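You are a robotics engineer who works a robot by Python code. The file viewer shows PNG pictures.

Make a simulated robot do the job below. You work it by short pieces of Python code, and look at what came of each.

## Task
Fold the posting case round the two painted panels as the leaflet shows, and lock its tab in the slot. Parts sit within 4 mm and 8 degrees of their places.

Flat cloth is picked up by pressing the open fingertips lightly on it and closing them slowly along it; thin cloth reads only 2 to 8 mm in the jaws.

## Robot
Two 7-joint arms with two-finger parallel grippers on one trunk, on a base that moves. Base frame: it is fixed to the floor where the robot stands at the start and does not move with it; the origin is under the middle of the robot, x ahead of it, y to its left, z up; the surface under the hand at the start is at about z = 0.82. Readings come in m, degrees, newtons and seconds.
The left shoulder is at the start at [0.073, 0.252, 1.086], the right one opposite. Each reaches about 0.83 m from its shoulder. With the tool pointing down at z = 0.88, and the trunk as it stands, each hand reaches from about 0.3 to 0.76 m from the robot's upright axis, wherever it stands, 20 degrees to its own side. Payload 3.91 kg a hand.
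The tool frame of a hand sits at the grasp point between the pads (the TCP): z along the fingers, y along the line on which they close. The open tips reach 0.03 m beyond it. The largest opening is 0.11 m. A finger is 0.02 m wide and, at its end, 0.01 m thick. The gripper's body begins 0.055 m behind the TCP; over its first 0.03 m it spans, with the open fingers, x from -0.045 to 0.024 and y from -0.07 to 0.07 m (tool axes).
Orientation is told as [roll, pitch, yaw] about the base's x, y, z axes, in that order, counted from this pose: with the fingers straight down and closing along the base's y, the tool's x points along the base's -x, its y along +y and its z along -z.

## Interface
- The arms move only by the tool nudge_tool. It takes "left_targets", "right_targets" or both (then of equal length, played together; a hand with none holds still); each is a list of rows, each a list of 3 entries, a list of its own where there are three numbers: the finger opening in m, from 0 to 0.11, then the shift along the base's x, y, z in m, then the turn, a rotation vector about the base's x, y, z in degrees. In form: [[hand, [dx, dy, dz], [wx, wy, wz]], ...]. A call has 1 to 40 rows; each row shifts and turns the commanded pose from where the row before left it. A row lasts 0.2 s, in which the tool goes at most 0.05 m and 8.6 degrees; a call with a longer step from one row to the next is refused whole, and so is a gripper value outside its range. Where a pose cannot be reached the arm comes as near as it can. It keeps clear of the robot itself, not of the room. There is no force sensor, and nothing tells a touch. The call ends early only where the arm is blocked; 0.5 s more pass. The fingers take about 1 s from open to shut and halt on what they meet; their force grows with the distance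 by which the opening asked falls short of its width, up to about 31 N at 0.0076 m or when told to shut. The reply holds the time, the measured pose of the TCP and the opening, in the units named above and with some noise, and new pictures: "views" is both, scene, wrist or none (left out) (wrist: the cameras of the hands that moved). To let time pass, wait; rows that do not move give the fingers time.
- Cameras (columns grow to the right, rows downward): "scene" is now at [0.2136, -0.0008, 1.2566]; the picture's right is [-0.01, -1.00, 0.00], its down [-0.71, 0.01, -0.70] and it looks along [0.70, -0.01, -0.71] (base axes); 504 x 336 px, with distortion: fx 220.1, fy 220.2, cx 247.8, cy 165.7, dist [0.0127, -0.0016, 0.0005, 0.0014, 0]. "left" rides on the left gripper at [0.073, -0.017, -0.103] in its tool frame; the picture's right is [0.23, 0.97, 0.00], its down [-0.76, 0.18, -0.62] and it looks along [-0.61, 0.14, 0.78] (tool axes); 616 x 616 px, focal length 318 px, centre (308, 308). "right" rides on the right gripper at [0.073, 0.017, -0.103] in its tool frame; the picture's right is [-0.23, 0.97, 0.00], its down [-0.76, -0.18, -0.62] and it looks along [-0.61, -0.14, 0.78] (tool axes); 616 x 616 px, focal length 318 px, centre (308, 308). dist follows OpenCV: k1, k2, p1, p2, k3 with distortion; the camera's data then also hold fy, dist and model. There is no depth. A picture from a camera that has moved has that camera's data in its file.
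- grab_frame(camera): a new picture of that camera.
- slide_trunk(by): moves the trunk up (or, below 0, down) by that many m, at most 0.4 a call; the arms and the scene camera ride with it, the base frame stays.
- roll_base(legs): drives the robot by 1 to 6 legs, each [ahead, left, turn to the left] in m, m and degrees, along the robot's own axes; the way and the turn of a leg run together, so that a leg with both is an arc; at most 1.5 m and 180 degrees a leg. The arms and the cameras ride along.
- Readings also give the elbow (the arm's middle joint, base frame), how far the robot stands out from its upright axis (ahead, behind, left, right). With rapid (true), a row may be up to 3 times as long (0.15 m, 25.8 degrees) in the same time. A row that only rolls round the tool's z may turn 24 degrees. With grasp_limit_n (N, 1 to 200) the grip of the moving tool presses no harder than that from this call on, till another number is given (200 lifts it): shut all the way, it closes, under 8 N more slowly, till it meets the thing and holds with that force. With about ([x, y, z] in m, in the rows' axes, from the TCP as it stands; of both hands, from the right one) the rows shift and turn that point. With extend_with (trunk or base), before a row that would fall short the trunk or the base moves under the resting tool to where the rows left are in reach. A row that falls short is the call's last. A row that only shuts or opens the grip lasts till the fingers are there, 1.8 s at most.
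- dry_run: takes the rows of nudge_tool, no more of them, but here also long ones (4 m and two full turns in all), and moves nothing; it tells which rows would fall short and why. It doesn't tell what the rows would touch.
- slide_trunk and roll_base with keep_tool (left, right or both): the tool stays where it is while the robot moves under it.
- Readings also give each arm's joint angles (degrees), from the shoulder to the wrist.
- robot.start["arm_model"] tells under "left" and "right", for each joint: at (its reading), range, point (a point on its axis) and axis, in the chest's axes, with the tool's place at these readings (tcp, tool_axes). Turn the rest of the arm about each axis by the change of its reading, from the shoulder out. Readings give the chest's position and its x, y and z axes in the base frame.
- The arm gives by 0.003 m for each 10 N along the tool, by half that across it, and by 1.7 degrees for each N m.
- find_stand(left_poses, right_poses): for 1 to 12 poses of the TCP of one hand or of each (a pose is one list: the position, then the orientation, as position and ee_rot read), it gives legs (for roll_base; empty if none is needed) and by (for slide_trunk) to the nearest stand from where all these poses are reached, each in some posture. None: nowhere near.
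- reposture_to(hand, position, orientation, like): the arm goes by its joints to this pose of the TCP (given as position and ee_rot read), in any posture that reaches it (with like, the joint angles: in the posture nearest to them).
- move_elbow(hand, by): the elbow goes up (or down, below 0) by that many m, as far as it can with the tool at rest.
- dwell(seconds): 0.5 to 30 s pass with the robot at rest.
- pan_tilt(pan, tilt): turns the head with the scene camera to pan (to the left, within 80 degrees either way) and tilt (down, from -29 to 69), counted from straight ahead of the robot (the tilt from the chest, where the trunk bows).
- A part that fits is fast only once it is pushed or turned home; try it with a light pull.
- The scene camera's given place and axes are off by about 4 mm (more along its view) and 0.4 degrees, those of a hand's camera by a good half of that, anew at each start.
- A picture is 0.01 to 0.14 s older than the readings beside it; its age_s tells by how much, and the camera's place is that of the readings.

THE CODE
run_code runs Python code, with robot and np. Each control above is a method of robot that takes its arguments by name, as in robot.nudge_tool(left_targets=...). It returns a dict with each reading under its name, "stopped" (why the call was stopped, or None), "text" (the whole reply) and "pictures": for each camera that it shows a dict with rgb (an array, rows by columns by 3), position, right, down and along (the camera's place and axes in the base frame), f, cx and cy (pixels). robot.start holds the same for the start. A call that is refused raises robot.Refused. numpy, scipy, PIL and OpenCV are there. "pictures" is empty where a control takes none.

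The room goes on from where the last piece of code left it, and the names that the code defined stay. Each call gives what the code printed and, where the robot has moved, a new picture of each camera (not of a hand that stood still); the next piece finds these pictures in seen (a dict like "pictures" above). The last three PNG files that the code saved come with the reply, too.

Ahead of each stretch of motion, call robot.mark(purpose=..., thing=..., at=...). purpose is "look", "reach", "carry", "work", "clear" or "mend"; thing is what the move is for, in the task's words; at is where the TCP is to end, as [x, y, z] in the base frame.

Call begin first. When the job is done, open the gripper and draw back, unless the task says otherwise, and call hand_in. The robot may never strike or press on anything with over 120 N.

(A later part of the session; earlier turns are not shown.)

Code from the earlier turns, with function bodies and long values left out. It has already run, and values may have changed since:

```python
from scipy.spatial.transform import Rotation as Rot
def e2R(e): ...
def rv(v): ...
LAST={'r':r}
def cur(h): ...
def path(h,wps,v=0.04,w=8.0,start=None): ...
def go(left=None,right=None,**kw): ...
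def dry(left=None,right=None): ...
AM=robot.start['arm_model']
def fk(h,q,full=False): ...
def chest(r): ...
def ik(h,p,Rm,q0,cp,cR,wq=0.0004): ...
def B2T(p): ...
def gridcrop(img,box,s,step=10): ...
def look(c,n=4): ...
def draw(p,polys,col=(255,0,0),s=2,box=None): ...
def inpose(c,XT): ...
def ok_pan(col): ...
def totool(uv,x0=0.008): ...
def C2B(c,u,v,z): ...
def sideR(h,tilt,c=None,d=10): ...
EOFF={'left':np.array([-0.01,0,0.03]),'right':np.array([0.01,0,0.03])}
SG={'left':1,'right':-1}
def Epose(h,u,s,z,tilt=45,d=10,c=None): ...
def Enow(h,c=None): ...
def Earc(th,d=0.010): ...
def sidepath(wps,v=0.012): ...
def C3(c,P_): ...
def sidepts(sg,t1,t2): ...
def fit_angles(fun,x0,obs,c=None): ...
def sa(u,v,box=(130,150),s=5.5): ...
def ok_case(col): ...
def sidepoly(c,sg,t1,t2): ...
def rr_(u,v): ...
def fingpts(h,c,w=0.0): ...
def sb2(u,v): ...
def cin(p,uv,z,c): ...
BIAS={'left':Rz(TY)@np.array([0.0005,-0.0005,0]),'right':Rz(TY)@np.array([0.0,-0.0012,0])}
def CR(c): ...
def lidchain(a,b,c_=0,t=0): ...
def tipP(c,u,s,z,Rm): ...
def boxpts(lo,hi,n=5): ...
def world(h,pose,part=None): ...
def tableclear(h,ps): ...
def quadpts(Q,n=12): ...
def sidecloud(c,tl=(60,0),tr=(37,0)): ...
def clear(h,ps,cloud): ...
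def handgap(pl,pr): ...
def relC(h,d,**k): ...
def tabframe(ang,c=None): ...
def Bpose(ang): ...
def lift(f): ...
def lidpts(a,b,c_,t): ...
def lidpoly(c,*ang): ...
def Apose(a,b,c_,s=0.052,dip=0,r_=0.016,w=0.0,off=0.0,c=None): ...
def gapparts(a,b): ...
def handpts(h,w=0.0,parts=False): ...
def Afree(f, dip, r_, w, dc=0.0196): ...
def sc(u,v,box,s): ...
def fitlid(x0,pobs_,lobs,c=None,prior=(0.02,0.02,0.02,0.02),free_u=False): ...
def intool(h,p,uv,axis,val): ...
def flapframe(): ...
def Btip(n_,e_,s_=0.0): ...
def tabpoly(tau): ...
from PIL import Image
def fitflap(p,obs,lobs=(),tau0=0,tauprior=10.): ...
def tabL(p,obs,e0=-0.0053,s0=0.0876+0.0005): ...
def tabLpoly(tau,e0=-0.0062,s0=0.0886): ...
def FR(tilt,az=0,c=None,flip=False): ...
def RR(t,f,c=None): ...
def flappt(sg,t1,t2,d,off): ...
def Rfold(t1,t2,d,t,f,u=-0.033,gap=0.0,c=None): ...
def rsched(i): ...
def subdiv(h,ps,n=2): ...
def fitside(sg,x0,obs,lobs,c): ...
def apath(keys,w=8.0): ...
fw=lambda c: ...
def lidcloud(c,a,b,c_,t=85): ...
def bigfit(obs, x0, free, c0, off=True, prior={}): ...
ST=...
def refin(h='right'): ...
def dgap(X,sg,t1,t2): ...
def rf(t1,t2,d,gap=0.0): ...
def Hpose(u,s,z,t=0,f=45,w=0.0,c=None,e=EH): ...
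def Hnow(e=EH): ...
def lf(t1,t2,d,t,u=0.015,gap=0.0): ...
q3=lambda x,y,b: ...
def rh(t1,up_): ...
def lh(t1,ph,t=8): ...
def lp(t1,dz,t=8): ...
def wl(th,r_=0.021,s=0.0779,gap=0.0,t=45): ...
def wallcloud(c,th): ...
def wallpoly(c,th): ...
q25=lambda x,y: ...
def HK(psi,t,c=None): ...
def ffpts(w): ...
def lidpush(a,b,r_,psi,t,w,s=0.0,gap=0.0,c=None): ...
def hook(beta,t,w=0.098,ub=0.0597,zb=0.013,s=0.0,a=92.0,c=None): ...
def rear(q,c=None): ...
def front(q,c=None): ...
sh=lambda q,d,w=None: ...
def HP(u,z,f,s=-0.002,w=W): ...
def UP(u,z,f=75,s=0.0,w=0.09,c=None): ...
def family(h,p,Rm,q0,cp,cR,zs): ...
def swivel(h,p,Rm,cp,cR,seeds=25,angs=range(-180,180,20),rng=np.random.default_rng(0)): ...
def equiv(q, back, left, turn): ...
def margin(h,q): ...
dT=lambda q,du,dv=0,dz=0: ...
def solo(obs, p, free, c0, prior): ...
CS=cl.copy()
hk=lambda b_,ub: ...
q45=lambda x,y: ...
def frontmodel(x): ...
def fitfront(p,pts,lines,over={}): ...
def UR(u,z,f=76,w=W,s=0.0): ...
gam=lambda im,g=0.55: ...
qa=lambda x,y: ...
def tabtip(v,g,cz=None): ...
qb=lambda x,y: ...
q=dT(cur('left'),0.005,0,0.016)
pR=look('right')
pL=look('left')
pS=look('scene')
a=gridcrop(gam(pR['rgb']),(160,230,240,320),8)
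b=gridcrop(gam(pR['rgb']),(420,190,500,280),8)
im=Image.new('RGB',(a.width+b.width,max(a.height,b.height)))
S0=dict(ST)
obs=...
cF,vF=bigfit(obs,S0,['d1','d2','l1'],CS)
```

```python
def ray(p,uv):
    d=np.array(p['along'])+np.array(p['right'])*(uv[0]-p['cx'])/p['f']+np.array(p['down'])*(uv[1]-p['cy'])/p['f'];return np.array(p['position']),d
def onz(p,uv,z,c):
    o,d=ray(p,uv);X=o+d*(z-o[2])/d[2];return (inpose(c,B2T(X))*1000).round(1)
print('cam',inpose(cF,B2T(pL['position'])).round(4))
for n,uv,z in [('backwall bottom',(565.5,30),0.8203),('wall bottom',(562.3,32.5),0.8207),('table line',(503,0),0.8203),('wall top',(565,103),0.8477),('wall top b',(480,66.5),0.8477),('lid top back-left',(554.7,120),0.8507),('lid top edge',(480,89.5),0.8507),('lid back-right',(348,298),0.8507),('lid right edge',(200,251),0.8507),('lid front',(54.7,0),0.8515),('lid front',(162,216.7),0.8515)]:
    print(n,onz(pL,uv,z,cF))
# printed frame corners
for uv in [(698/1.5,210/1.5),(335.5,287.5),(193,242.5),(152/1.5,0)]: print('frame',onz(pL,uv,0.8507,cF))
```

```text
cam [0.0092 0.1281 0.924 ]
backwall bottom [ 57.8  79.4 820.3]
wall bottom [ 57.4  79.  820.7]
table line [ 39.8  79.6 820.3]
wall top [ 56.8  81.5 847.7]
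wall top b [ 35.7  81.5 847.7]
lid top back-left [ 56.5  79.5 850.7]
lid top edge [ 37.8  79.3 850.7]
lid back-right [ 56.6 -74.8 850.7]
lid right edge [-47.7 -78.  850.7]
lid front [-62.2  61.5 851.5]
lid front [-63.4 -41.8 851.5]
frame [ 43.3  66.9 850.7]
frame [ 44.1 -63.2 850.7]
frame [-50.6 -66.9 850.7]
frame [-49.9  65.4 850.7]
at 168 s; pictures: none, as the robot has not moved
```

```python
CS=np.array([0.4531,0.1748,0.0])
def FL(u,s,z,f=15,t=0,w=0.0,c=None):   # left: inner face of shut tips at s, tip centre at (u,z)
    c=CS if c is None else c
    Rm=CR(c)@rv(np.array([0,-1.,0])*f)@CR(c).T@sideR('left',t,c,0)
    return (C3(c,[u,s,z])[0]-Rm@np.array([-0.01,0,0.03])-BIAS['left'],Rm,w)
def FR(u,s,z,f=15,t=0,w=0.0,c=None):
    c=CS if c is None else c
    Rm=RR(t,f,c);return (C3(c,[u,-s,z])[0]-Rm@np.array([0,0.0108,0.03])-BIAS['right'],Rm,w)
def boxcloud(c):
    A,B,Hh=0.081,0.063,0.8515
    Q=C3(c,[(-B,A,0.82),(-B,-A,0.82),(B,-A,0.82),(B,A,0.82),(-B,A,Hh),(-B,-A,Hh),(B,-A,Hh),(B,A,Hh)])
    return np.vstack([quadpts(Q[[4,5,6,7]],60),quadpts(Q[[0,1,5,4]],50),quadpts(Q[[1,2,6,5]],50),quadpts(Q[[2,3,7,6]],50),quadpts(Q[[3,0,4,7]],50)])
from scipy.interpolate import CubicSpline
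from scipy.spatial.transform import RotationSpline
def smooth(wps,ts,n):
    P_=CubicSpline(ts,np.array([q[0] for q in wps]),bc_type='natural');Rs=RotationSpline(ts,Rot.from_matrix(np.array([q[1] for q in wps])))
    T_=np.linspace(ts[0],ts[-1],n+1)[1:]
    return [(P_(t),Rs(t).as_matrix(),float(np.interp(t,ts,[q[2] for q in wps]))) for t in T_]
ZT=0.8345
PL=smooth([cur('left'),FL(0.010,0.045,0.880,3,24,0.05),FL(0.005,0.092,0.866,11,9,0.0),FL(0.004,0.092,ZT,15,0)],[0,4,8,12],12)
PR=smooth([cur('right'),FR(-0.090,0.035,0.848,60,0,0.05),FR(-0.062,0.098,0.858,37,0,0.0),FR(0.004,0.093,ZT,15,0)],[0,3.5,8,12],12)
bc=boxcloud(CS)
print('L',clear('left',PL,bc),tableclear('left',PL));print('R',clear('right',PR,bc),tableclear('right',PR));print('gap',handgap(PL,PR))
CE=np.array([0.543,0.138,0.0])
GL=path('left',[FL(0.004,0.077,ZT),FL(0.004,0.077,ZT,c=CE)],v=0.02,start=PL[-1]);GR=path('right',[FR(0.004,0.077,ZT),FR(0.004,0.077,ZT,c=CE)],v=0.02,start=PR[-1])
print('gap',handgap(GL,GR))
r_=dry(PL+GL,PR+GR)
cp,cR=chest(LAST['r'])
for h,ps in(('left',PL+GL),('right',PR+GR)):
    q=np.array(LAST['r'][h+'_joint angles'])
    for k,b in enumerate(ps):
        q,e,ea=ik(h,b[0],b[1],q,cp,cR)
        if k%3==2 or k==len(ps)-1: print(h,k,np.round(q).astype(int),'%.1f %.1f'%(e,ea),B2T(cp+cR@fk(h,q,True)[2][3]).round(2))
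    print(AM[h]['range'])
# leaflet stand's left corner
o,d=ray(pS,(316,94));print(B2T(o+d*(0.822-o[2])/d[2]))
```

```text
L [ 7. 13. 18. 19. 18. 19. 18. 17. 16. 16. 14. 11.] [38. 45. 50. 50. 49. 47. 45. 41. 35. 28. 20. 12.]
R [17. 20. 22. 23. 22. 18. 13. 16. 19. 19. 15.  8.] [9000. 9000. 9000. 9000. 9000. 9000. 9000.   44.   31.   24.   18.   12.]
gap [ 49.  52.  65.  89.  99. 105. 113. 122. 114. 104.  94.  81.]
gap [50. 50. 50. 50. 50. 50.]
every row is in reach
left 2 [105  26 -70  86  90 -79 -35] 0.0 0.0 [0.27 0.55 1.02]
left 5 [108  31 -74  94  82 -82 -30] 0.0 0.0 [0.26 0.57 1.03]
left 8 [110  31 -79  99  73 -86 -25] 0.0 0.0 [0.26 0.57 1.04]
left 11 [110  28 -83  99  67 -88 -20] 0.0 0.0 [0.27 0.56 1.04]
left 14 [110  21 -83  87  67 -86 -24] 0.0 0.0 [0.28 0.51 1.04]
left 17 [112  12 -83  68  68 -83 -34] 0.0 0.0 [0.29 0.46 1.04]
[[-66.0, 170.0], [-23.0, 147.0], [-147.0, 147.0], [2.0, 144.0], [-164.0, 164.0], [-115.0, 115.0], [-172.0, 172.0]]
right 2 [ 136   -1 -131  129 -148   97  -35] 0.0 0.0 [ 0.29 -0.05  1.16]
right 5 [ 144   14 -129  133 -139   79  -47] 0.0 0.0 [ 0.27 -0.14  1.2 ]
right 8 [ 147   23 -129  123 -119   60  -70] 0.0 0.0 [ 0.26 -0.19  1.22]
right 11 [ 140   21 -123   99  -90   58 -103] 0.0 0.0 [ 0.27 -0.17  1.18]
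right 14 [ 138   19 -122   89  -87   59 -110] 0.0 0.0 [ 0.28 -0.16  1.17]
right 17 [ 134   17 -120   76  -83   60 -123] 0.0 0.0 [ 0.29 -0.16  1.15]
[[-66.0, 170.0], [-23.0, 147.0], [-147.0, 147.0], [2.0, 144.0], [-164.0, 164.0], [-115.0, 115.0], [-172.0, 172.0]]
[ 0.7336 -0.0515  0.822 ]
at 168 s; pictures: scene
```

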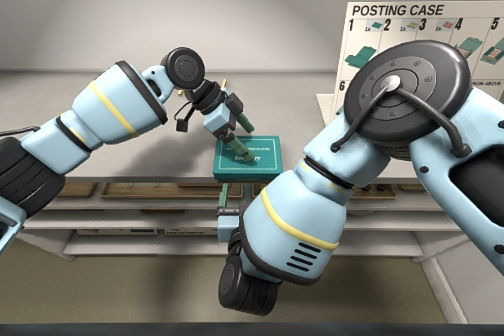

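```python
lag=lambda h,ps,k=3:[(q[0],q[1],ps[i-k][2] if i>=k else cur(h)[2]) for i,q in enumerate(ps)]
cl,cr=clear('left',lag('left',PL),bc),clear('right',lag('right',PR),bc);print(cl,cr)
if min(cl.min(),cr.min())>=5:
    robot.mark(purpose="reach",thing="posting case side walls",at=[float(x) for x in PR[-1][0]])
    r=go(left=PL,right=PR)
    pR=look('right');pL=look('left');pS=look('scene')
    Image.fromarray(gam(pR['rgb'],0.7)).resize((1232,1232),Image.LANCZOS).crop((0,0,1232,800)).save('a.png')
    Image.fromarray(gam(pL['rgb'],0.7)).resize((1232,1232),Image.LANCZOS).crop((0,0,1232,800)).save('b.png')
```

```text
[ 7. 13. 18. 18. 16. 16. 15. 14. 15. 16. 14. 11.] [17. 20. 22. 23. 22. 18. 13.  5.  8. 13. 15.  8.]
left p [0.5155 0.1195 0.8634] err mm [ 1.9 -1.1 -0.1] rot [15.2, 0.3, -108.9] err [ 0.2 -0.3 -0.4] w 0.0002 q [109.6, 28.1, -83.5, 99.0, 66.3, -87.8, -20.3] elb [0.4299, 0.4426, 1.0375]
right p [ 0.4473 -0.074   0.8648] err mm [-1.7  0.1  1.3] rot [-0.3, -15.1, -18.6] err [-0.3 -0.  -0.2] w 0.0 q [138.5, 21.9, -121.4, 99.3, -92.2, 60.1, -102.6] elb [0.2023, -0.2561, 1.1737]
t 171.3 stopped None chest [0.0054, 0.1791, 1.101]
at 171 s; pictures: scene, right, left, a.png, b.png
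```

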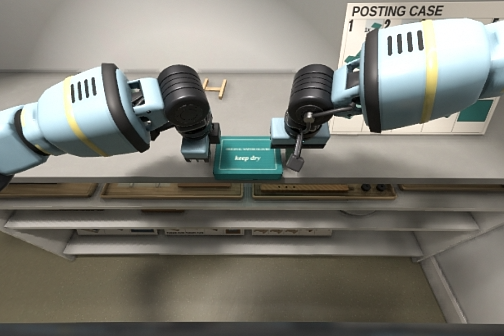

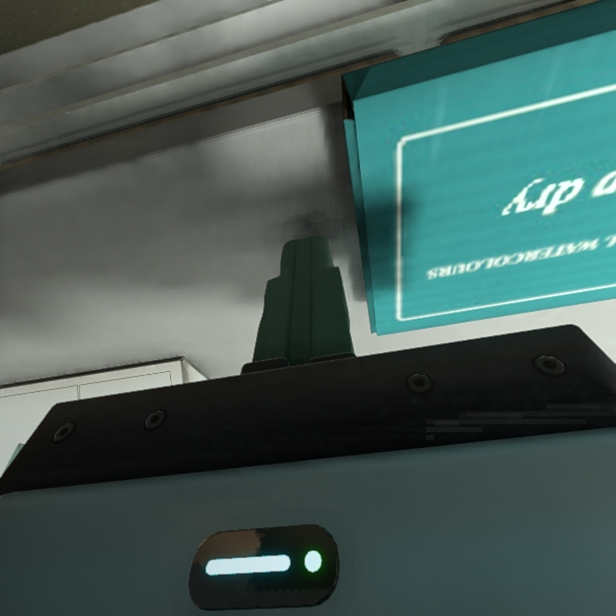

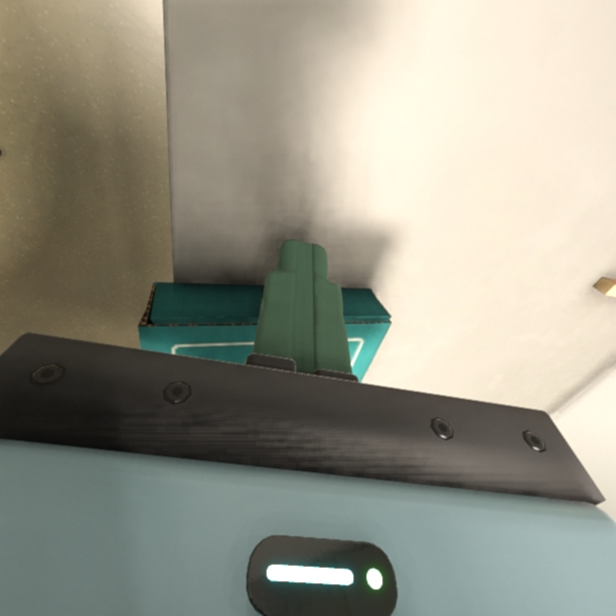

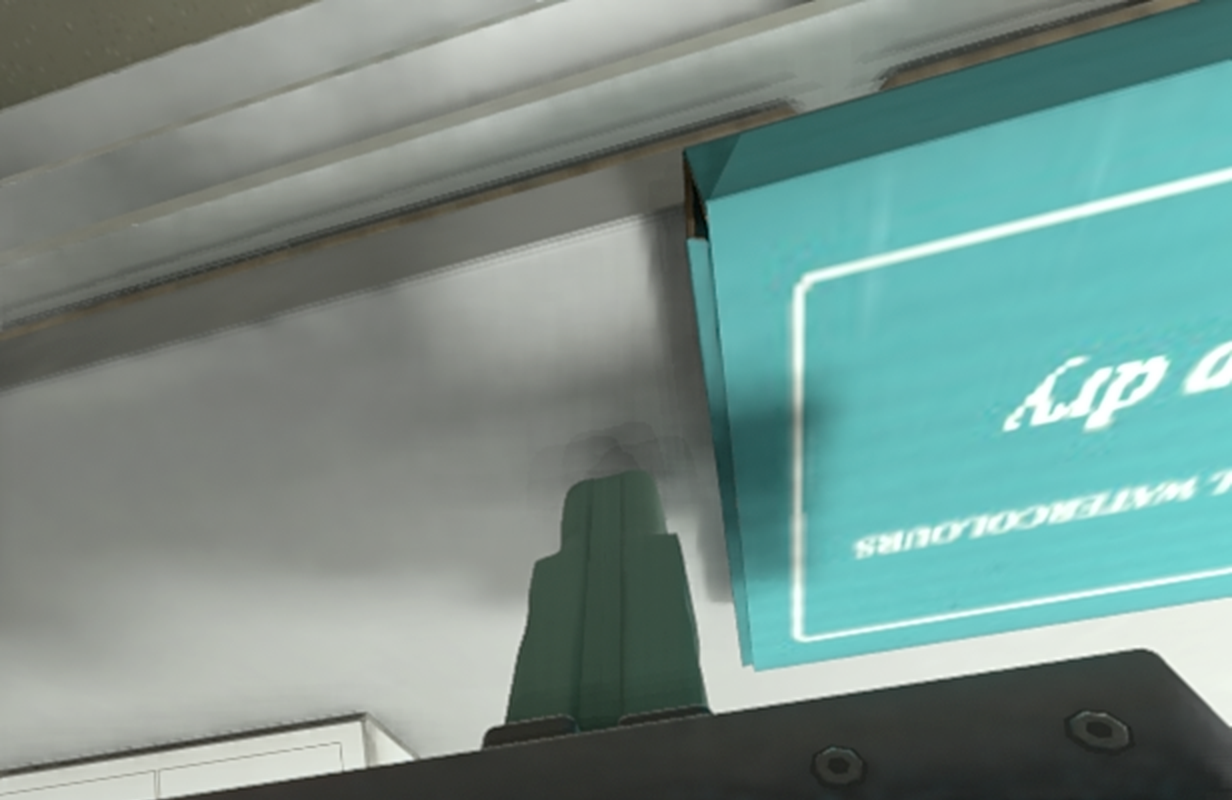

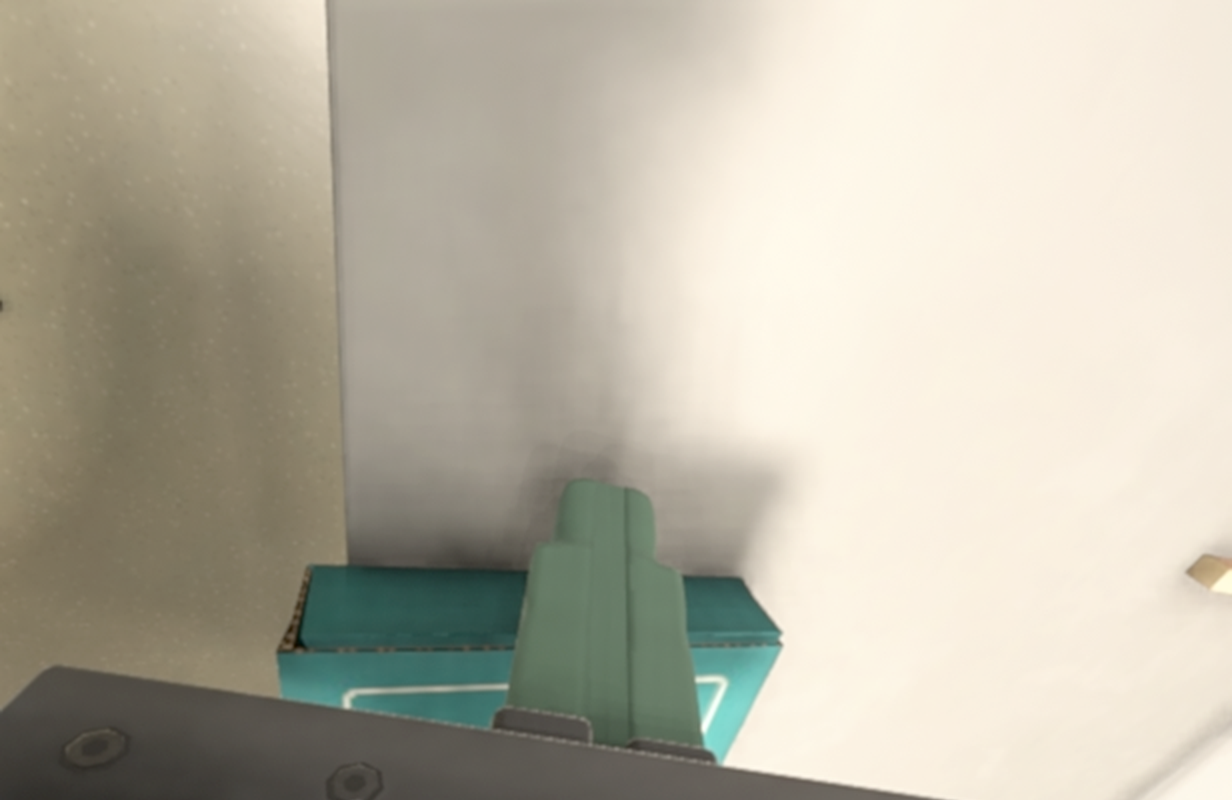

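```python
for n,uv,z in [('lid front right',(353.5,100),0.8515),('lid back right',(377.5,334.5),0.8507),('wall top front',(343.5,119.5),0.8472),('wall top back',(371,331),0.8472),('front wall bottom',(341.5,75.5),0.8207),('flap low corner',(371.5,66.5),0.829),('lid front',(600,33.5),0.8515)]:
    print('R',n,onz(pR,uv,z,CS))
for n,uv,z in [('lid front left',(139,326.5),0.8515),('lid back left',(390,322),0.8507),('wall bottom front',(155,283),0.8205),('wall bottom back',(371,289),0.8205),('wall top front',(150,319),0.8472),('wall top back',(390,316),0.8472)]:
    print('L',n,onz(pL,uv,z,CS))
r=LAST['r']
for h,e in(('left',[-0.01,0,0.014]),('right',[0,0.0108,0.014])):
    print(h,(inpose(CS,B2T(np.array(r[h+'_position'])+e2R(r[h+'_ee_rot'])@np.array(e)))*1000).round(1))
a=gridcrop(gam(pR['rgb'],0.6),(325,55,405,135),9); b=gridcrop(gam(pL['rgb'],0.6),(120,265,200,345),9)
im=Image.new('RGB',(a.width+b.width,max(a.height,b.height)));im.paste(a,(0,0));im.paste(b,(a.width,0));im.save('a.png')
```

```text
R lid front right [-62.6 -78.2 851.5]
R lid back right [ 58.2 -77.8 850.7]
R wall top front [-56.6 -81.1 847.2]
R wall top back [ 59.1 -80.9 847.2]
R front wall bottom [-58.3 -78.3 820.7]
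R flap low corner [-61.2 -69.8 829. ]
R lid front [-62.5 -20.9 851.5]
L lid front left [-61.6  76.3 851.5]
L lid back left [ 58.6  76.3 850.7]
L wall bottom front [-58.2  75.6 820.5]
L wall bottom back [ 61.   75.8 820.5]
L wall top front [-57.9  76.4 847.2]
L wall top back [ 59.9  77.5 847.2]
left [  1.4  92.1 849.8]
right [ -1.8 -92.3 851.2]
at 171 s; pictures: a.png
```

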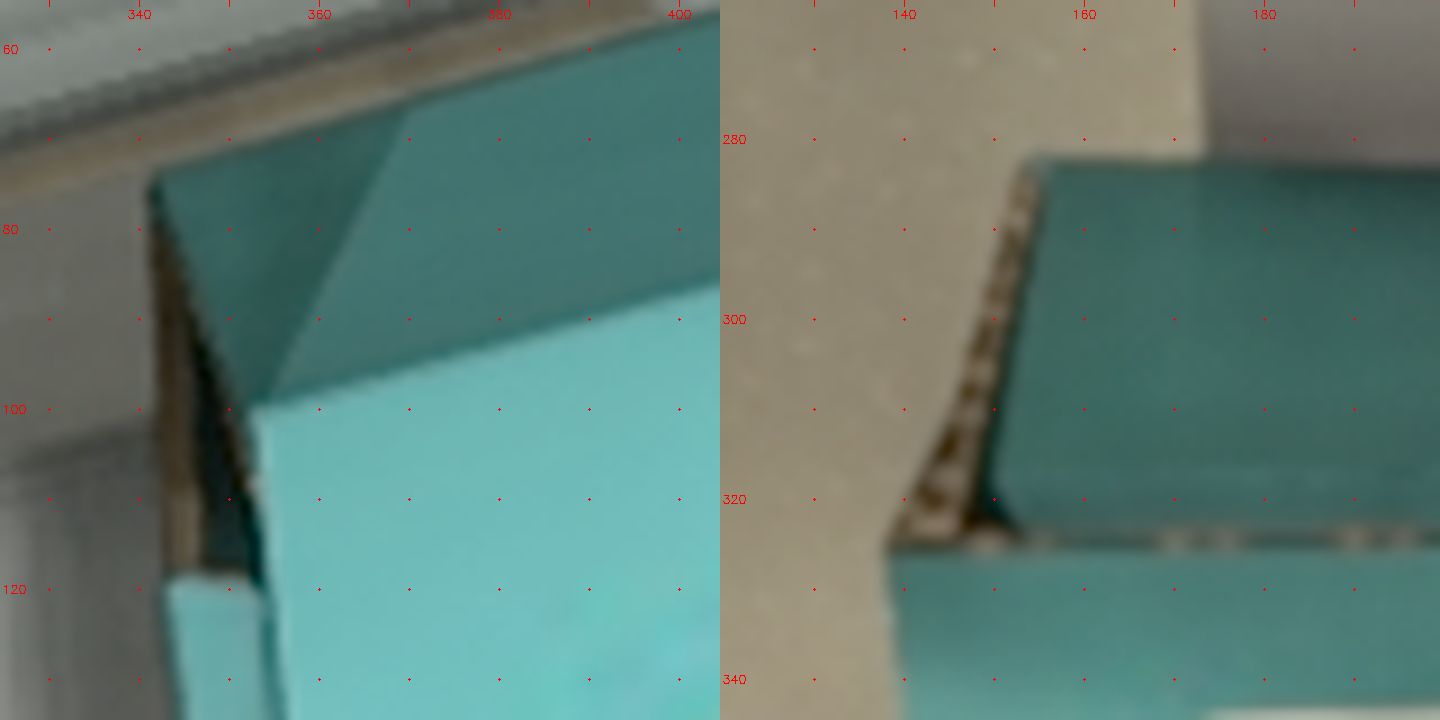

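```python
CS=np.array([0.4531,0.1743,0.0])
UL_,UR_=0.003,0.006
Ss=[0.087,0.083,0.080,0.078,0.0768]
pl=[FL(UL_,s,ZT) for s in Ss];pr=[FR(UR_,s,ZT-0.001) for s in Ss]
robot.mark(purpose="work",thing="posting case side walls",at=[float(x) for x in pr[-1][0]])
r=go(left=pl,right=pr)
def faces(r,c):
    for h,e in(('left',[-0.01,0,0.014]),('right',[0,0.0108,0.014])):
        print(h,(inpose(c,B2T(np.array(r[h+'_position'])+e2R(r[h+'_ee_rot'])@np.array(e)))*1000).round(1))
faces(r,CS)
pR=look('right');pL=look('left')
gridcrop(gam(pR['rgb'],0.6),(230,50,430,360),4).save('a.png')
gridcrop(gam(pL['rgb'],0.6),(100,210,420,380),4).save('b.png')
```

```text
left p [0.5092 0.1075 0.8637] err mm [1.5 1.5 0.2] rot [15.2, 0.3, -108.8] err [ 0.2 -0.3 -0.3] w 0.0002 q [109.6, 26.0, -83.4, 98.0, 66.2, -88.3, -19.4] elb [0.431, 0.4282, 1.0362]
right p [ 0.4534 -0.0626  0.8627] err mm [-2.5 -2.7  0.2] rot [-0.4, -15.2, -18.6] err [-0.4 -0.1 -0.2] w 0.0 q [137.8, 19.7, -120.7, 97.5, -92.1, 60.5, -101.8] elb [0.2121, -0.2457, 1.1737]
t 172.5 stopped None chest [0.0053, 0.1792, 1.101]
left [ -0.7  79.3 850.1]
right [  0.4 -79.1 849.1]
at 173 s; pictures: scene, right, left, a.png, b.png
```

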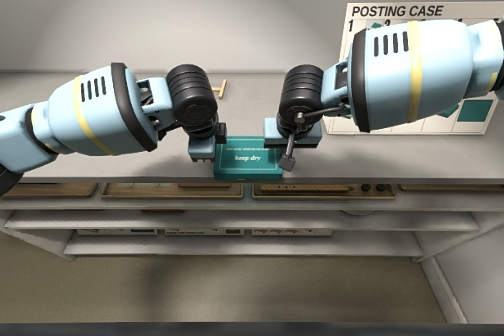

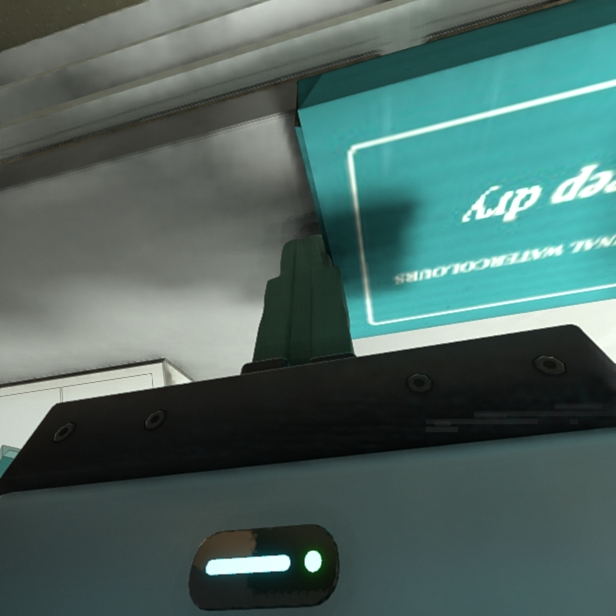

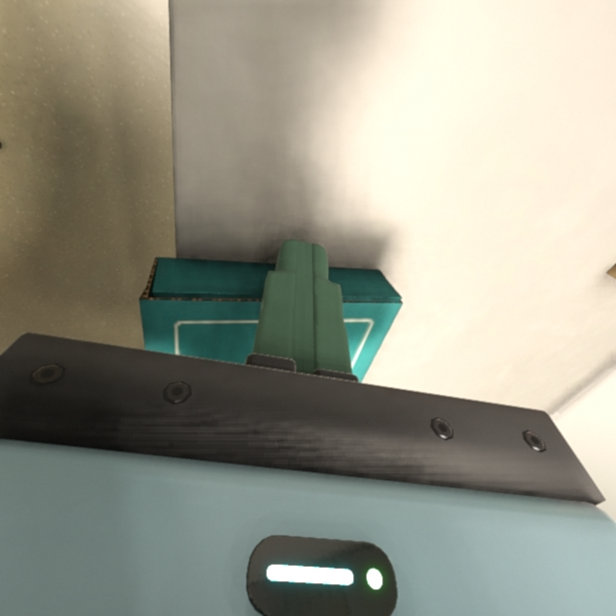

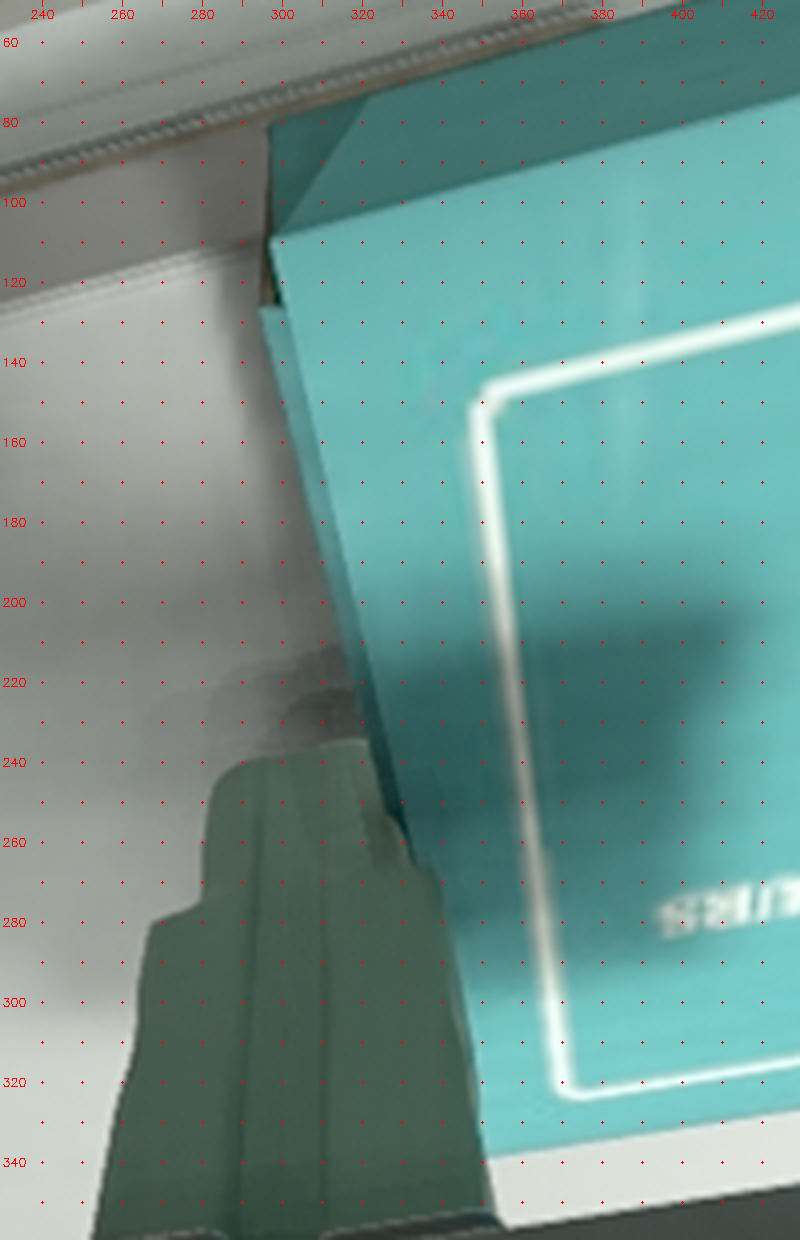

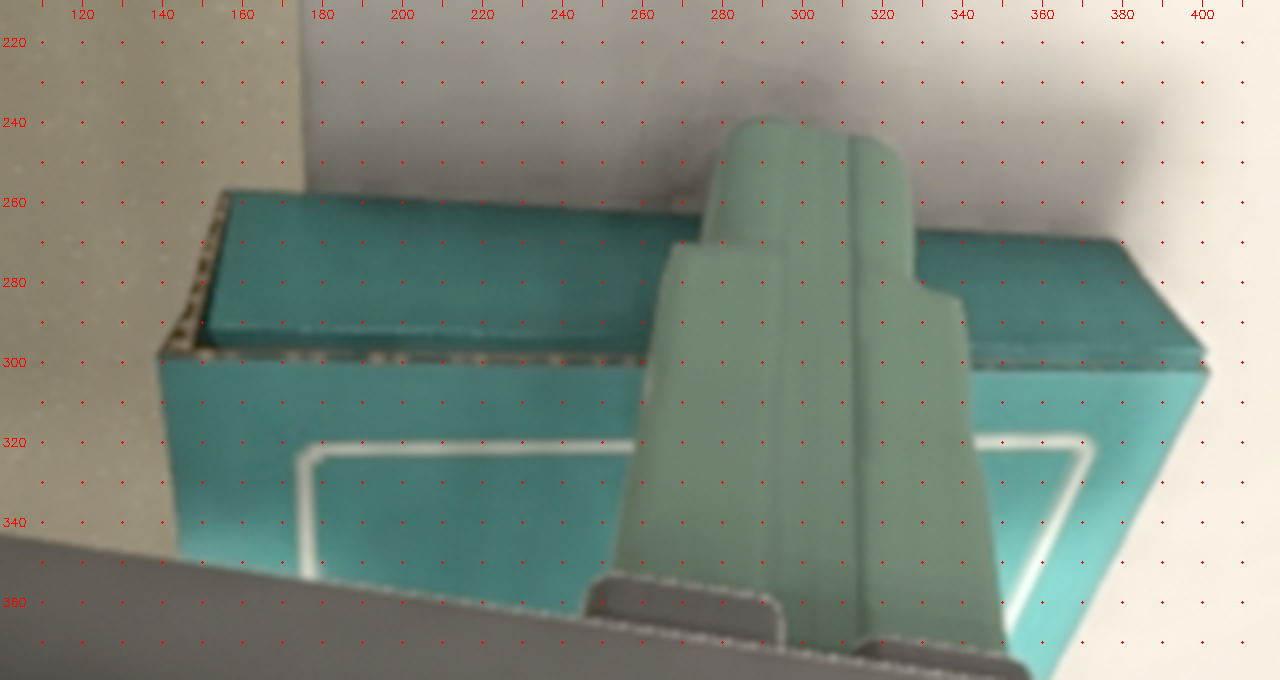

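```python
Ss=[0.0757,0.0748]
pl=[FL(UL_,s,ZT) for s in Ss];pr=[FR(UR_,s,ZT-0.001) for s in Ss]
r=go(left=pl,right=pr)
faces(r,CS)
pR=look('right');pL=look('left')
gridcrop(gam(pR['rgb'],0.6),(230,50,430,360),4).save('a.png')
gridcrop(gam(pL['rgb'],0.6),(100,210,420,380),4).save('b.png')
```

```text
left p [0.5102 0.1056 0.8643] err mm [3.1 1.5 0.8] rot [15.2, 0.3, -108.8] err [ 0.2 -0.3 -0.3] w 0.0002 q [109.6, 25.7, -83.4, 97.8, 66.2, -88.4, -19.3] elb [0.4268, 0.4257, 1.0381]
right p [ 0.4549 -0.0606  0.8631] err mm [-1.6 -2.6  0.6] rot [-0.5, -15.2, -18.6] err [-0.5 -0.  -0.2] w 0.0 q [137.7, 19.3, -120.6, 97.3, -92.0, 60.7, -101.7] elb [0.2124, -0.2452, 1.1724]
t 173.1 stopped None chest [0.0053, 0.179, 1.101]
left [  0.8  77.8 850.7]
right [  1.2 -76.8 849.5]
at 173 s; pictures: scene, a.png, b.png
```

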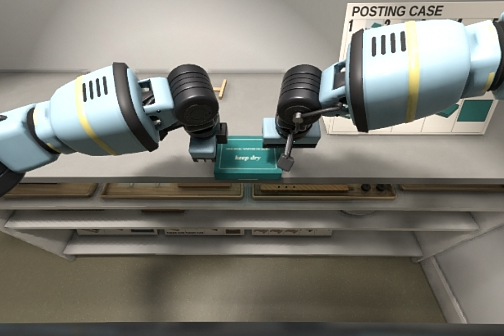

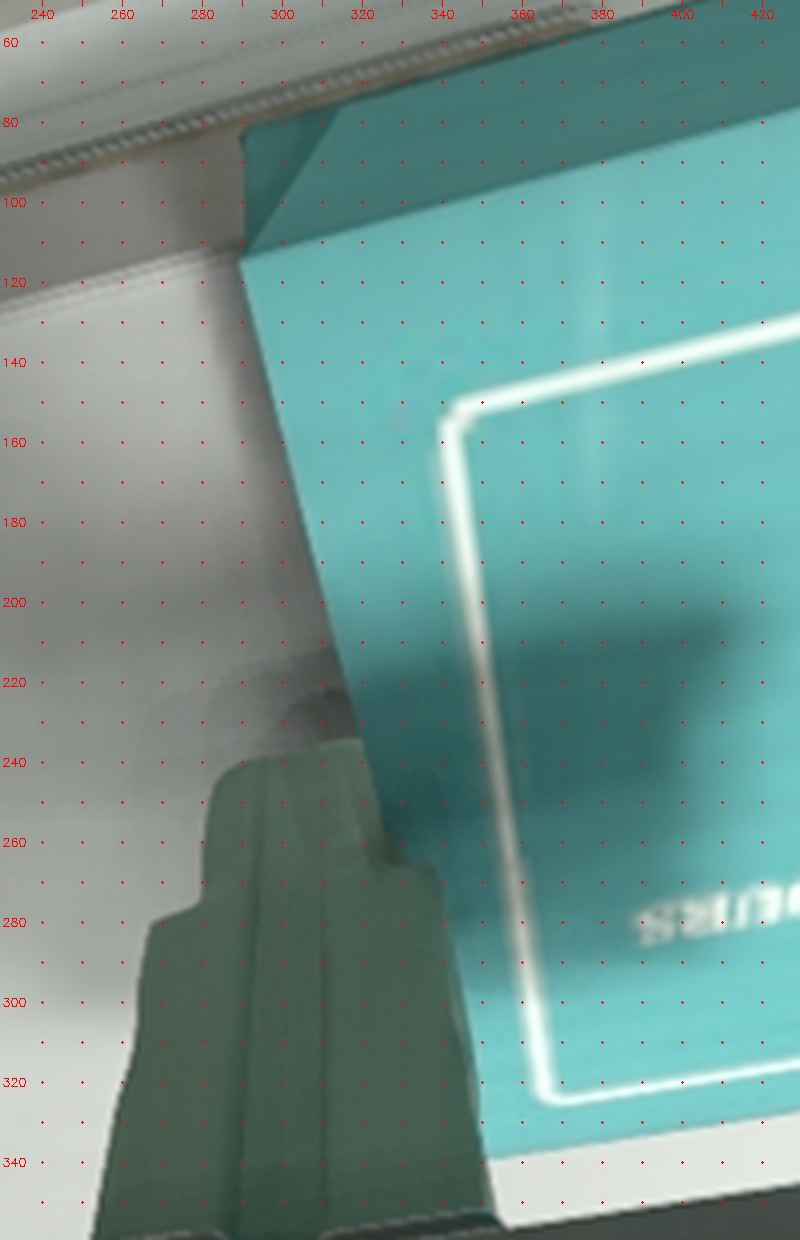

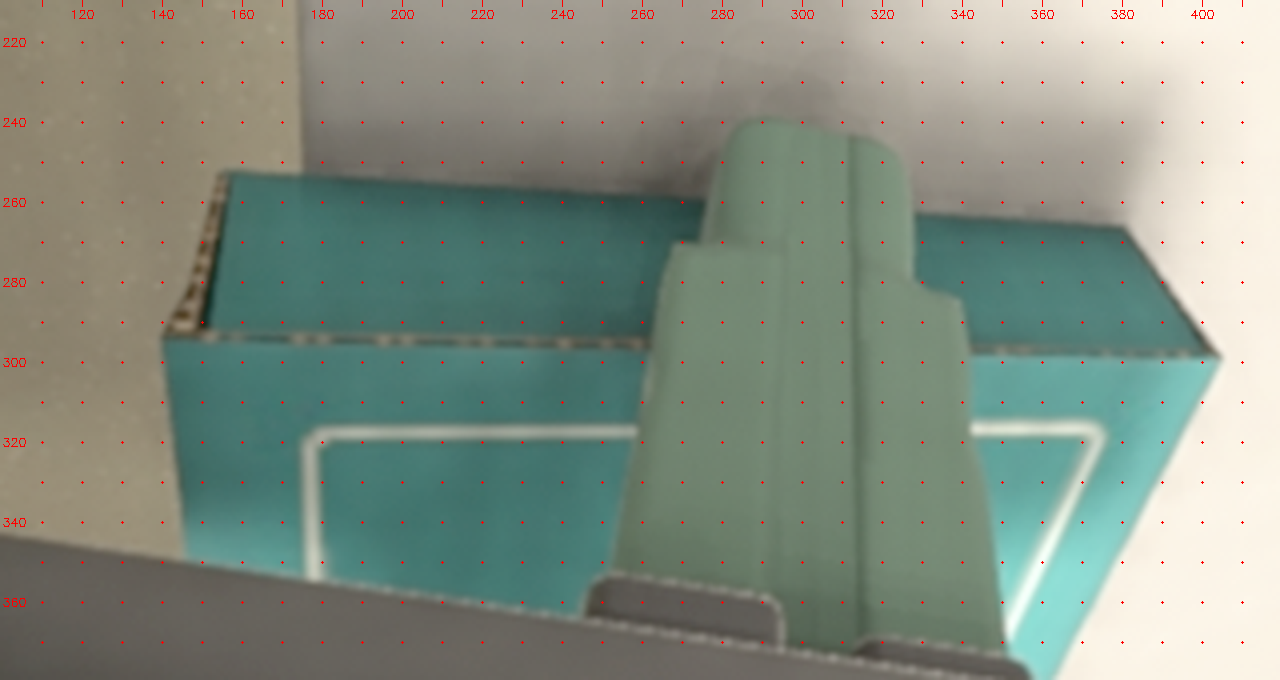

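```python
CE=np.array([0.543,0.138,0.0]);SQ=0.0741
pl=[FL(UL_,SQ,ZT)];pr=[FR(UR_,SQ,ZT-0.001)]
n=9
for k in range(1,n+1):
    x=k/n;a=x*x*(3-2*x);c=CS+(CE-CS)*a
    pl.append(FL(UL_,SQ,ZT-0.0005*a,c=c));pr.append(FR(UR_,SQ,ZT-0.001-0.0005*a,c=c))
robot.mark(purpose="carry",thing="posting case",at=[float(x) for x in pr[-1][0]])
r=go(left=pl,right=pr)
faces(r,CE)
pR=look('right');pL=look('left');pS=look('scene')
gridcrop(gam(pR['rgb'],0.6),(230,0,616,360),3).save('a.png')
gridcrop(gam(pL['rgb'],0.6),(100,210,420,380),4).save('b.png')
```

```text
left p [0.5827 0.0418 0.863 ] err mm [2.1 1.3 0. ] rot [15.0, 0.3, -108.7] err [ 0.3 -0.1 -0.2] w 0.0002 q [112.2, 11.7, -83.3, 68.7, 67.8, -83.5, -33.4] elb [0.4261, 0.345, 1.0437]
right p [ 0.5275 -0.122   0.8628] err mm [-3.  -1.8  0.8] rot [-0.4, -14.6, -18.7] err [-0.2  0.5 -0.3] w 0.0 q [132.9, 18.1, -118.5, 75.5, -84.6, 61.6, -123.0] elb [0.2216, -0.2402, 1.1439]
t 175.3 stopped None chest [0.0064, 0.1795, 1.0983]
left [ -0.1  76.6 849.4]
right [ -0.5 -75.6 849.2]
at 175 s; pictures: scene, right, left, a.png, b.png
```

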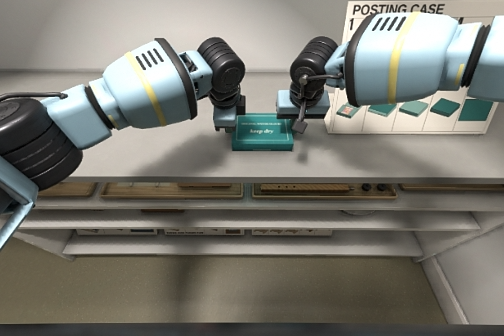

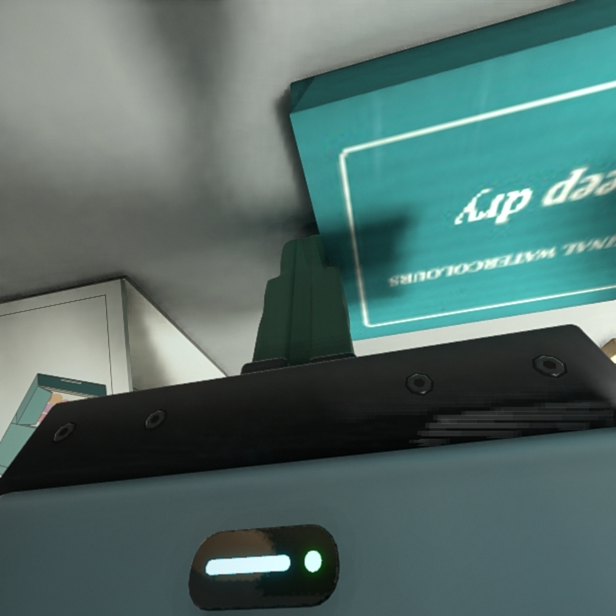

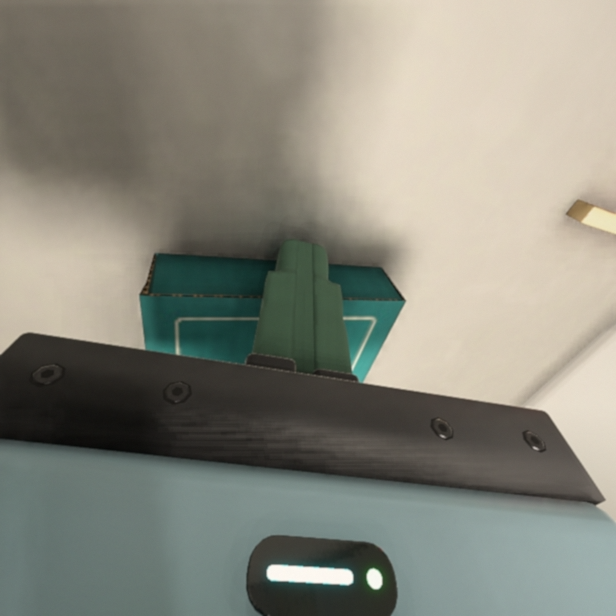

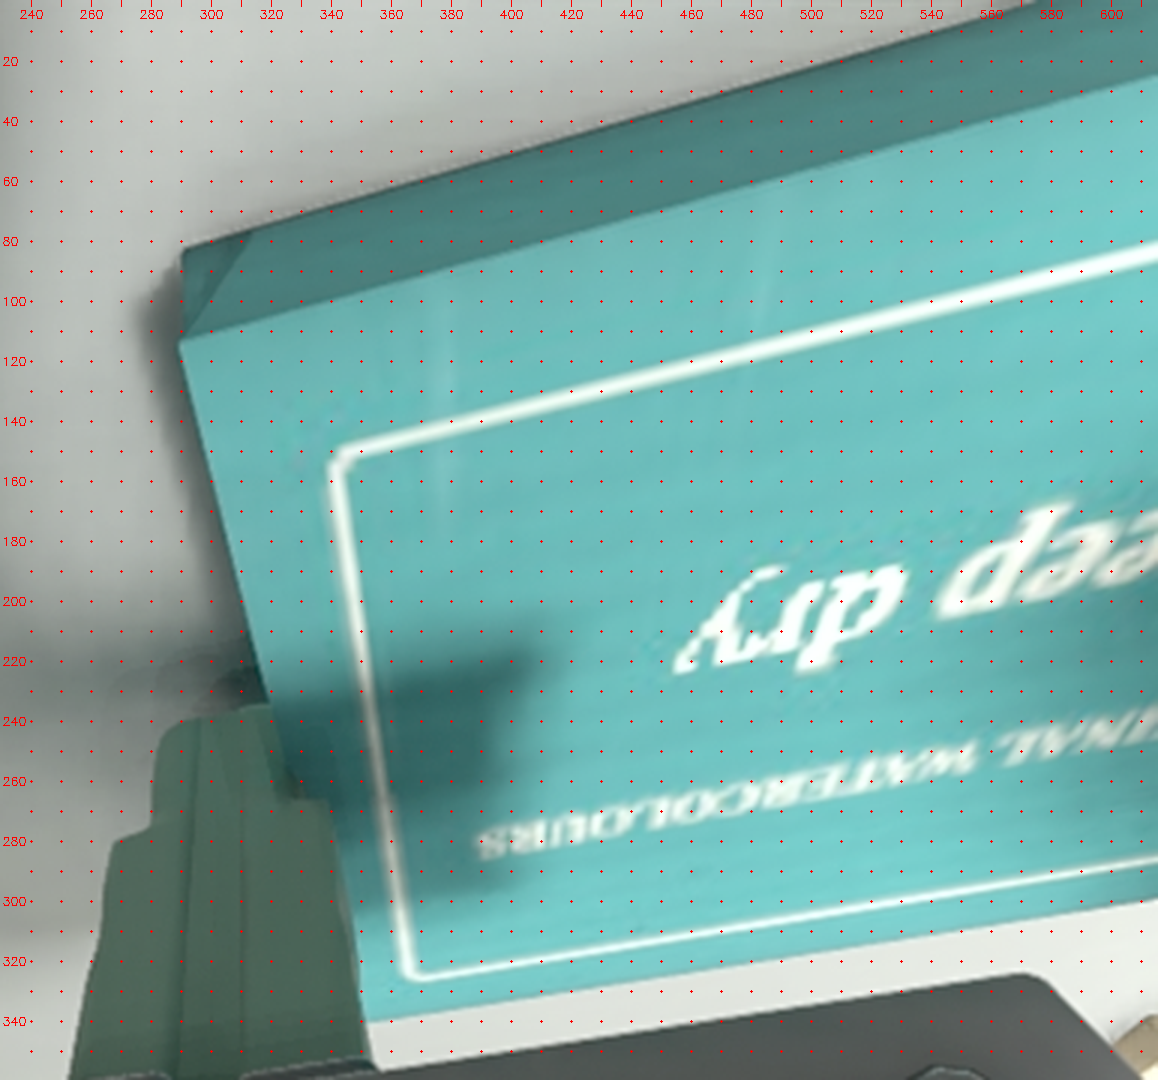

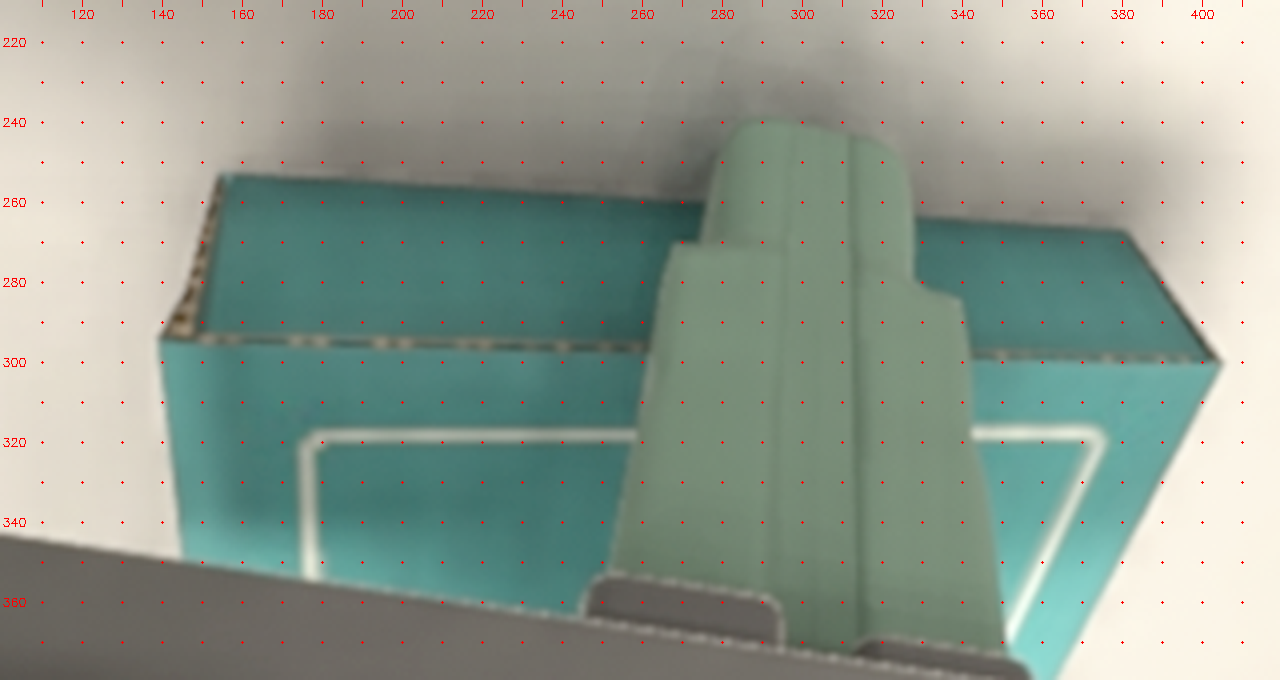

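```python
CS=CE.copy()
pl=[FL(UL_,0.079,ZT),FL(UL_,0.088,ZT+0.002)];pr=[FR(UR_,0.079,ZT-0.001),FR(UR_,0.088,ZT+0.001)]
pl+=smooth([pl[-1],FL(-0.025,0.108,0.872,17,2,0.03),FL(-0.125,0.150,0.925,22,6,0.09)],[0,3,8],8)
pr+=smooth([pr[-1],FR(-0.030,0.102,0.872,19,0,0.0),FR(-0.135,0.100,0.915,30,0,0.09)],[0,3,8],8)
bc=boxcloud(CS)
cl,cr=clear('left',pl,bc),clear('right',pr,bc);print(cl,cr,handgap(pl,pr))
r_=dry(pl,pr)
if min(cl[2:].min(),cr[2:].min())>=6 and 'every row' in r_['text']:
    robot.mark(purpose="clear",thing="posting case",at=[float(x) for x in pr[-1][0]])
    r=go(left=pl,right=pr)
    pR=look('right');pL=look('left');pS=look('scene')
    Image.fromarray(gam(pR['rgb'],0.6)).resize((1232,1232),Image.LANCZOS).crop((0,0,1232,900)).save('a.png')
    Image.fromarray(gam(pL['rgb'],0.7)).resize((1232,1232),Image.LANCZOS).crop((0,0,1232,900)).save('b.png')
    Image.fromarray(pS['rgb']).resize((1260,840),Image.LANCZOS).save('c.png')
```

```text
[  2.   8.  14.  21.  30.  42.  59.  82.  98. 116.] [ 0.  5. 11. 17. 26. 30. 38. 54. 72. 93.] [ 54.  72.  86.  99. 111. 123. 133. 143. 152. 159.]
every row is in reach
left p [0.4822 0.1575 0.9535] err mm [0.8 0.6 1.8] rot [22.2, -5.2, -111.0] err [ 0.3 -0.2 -0.2] w 0.0896 q [116.0, 38.8, -77.4, 116.9, 71.1, -89.4, -15.6] elb [0.4222, 0.4998, 1.0715]
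right p [ 0.3795 -0.0971  0.9412] err mm [-2.2  0.7  0.2] rot [-0.1, -29.9, -18.6] err [-0.1  0.1 -0.1] w 0.0901 q [150.1, 35.5, -119.6, 125.5, -108.5, 66.4, -85.9] elb [0.1319, -0.3107, 1.219]
t 178.5 stopped None chest [0.0065, 0.1796, 1.0981]
at 178 s; pictures: scene, right, left, a.png, b.png, c.png
```

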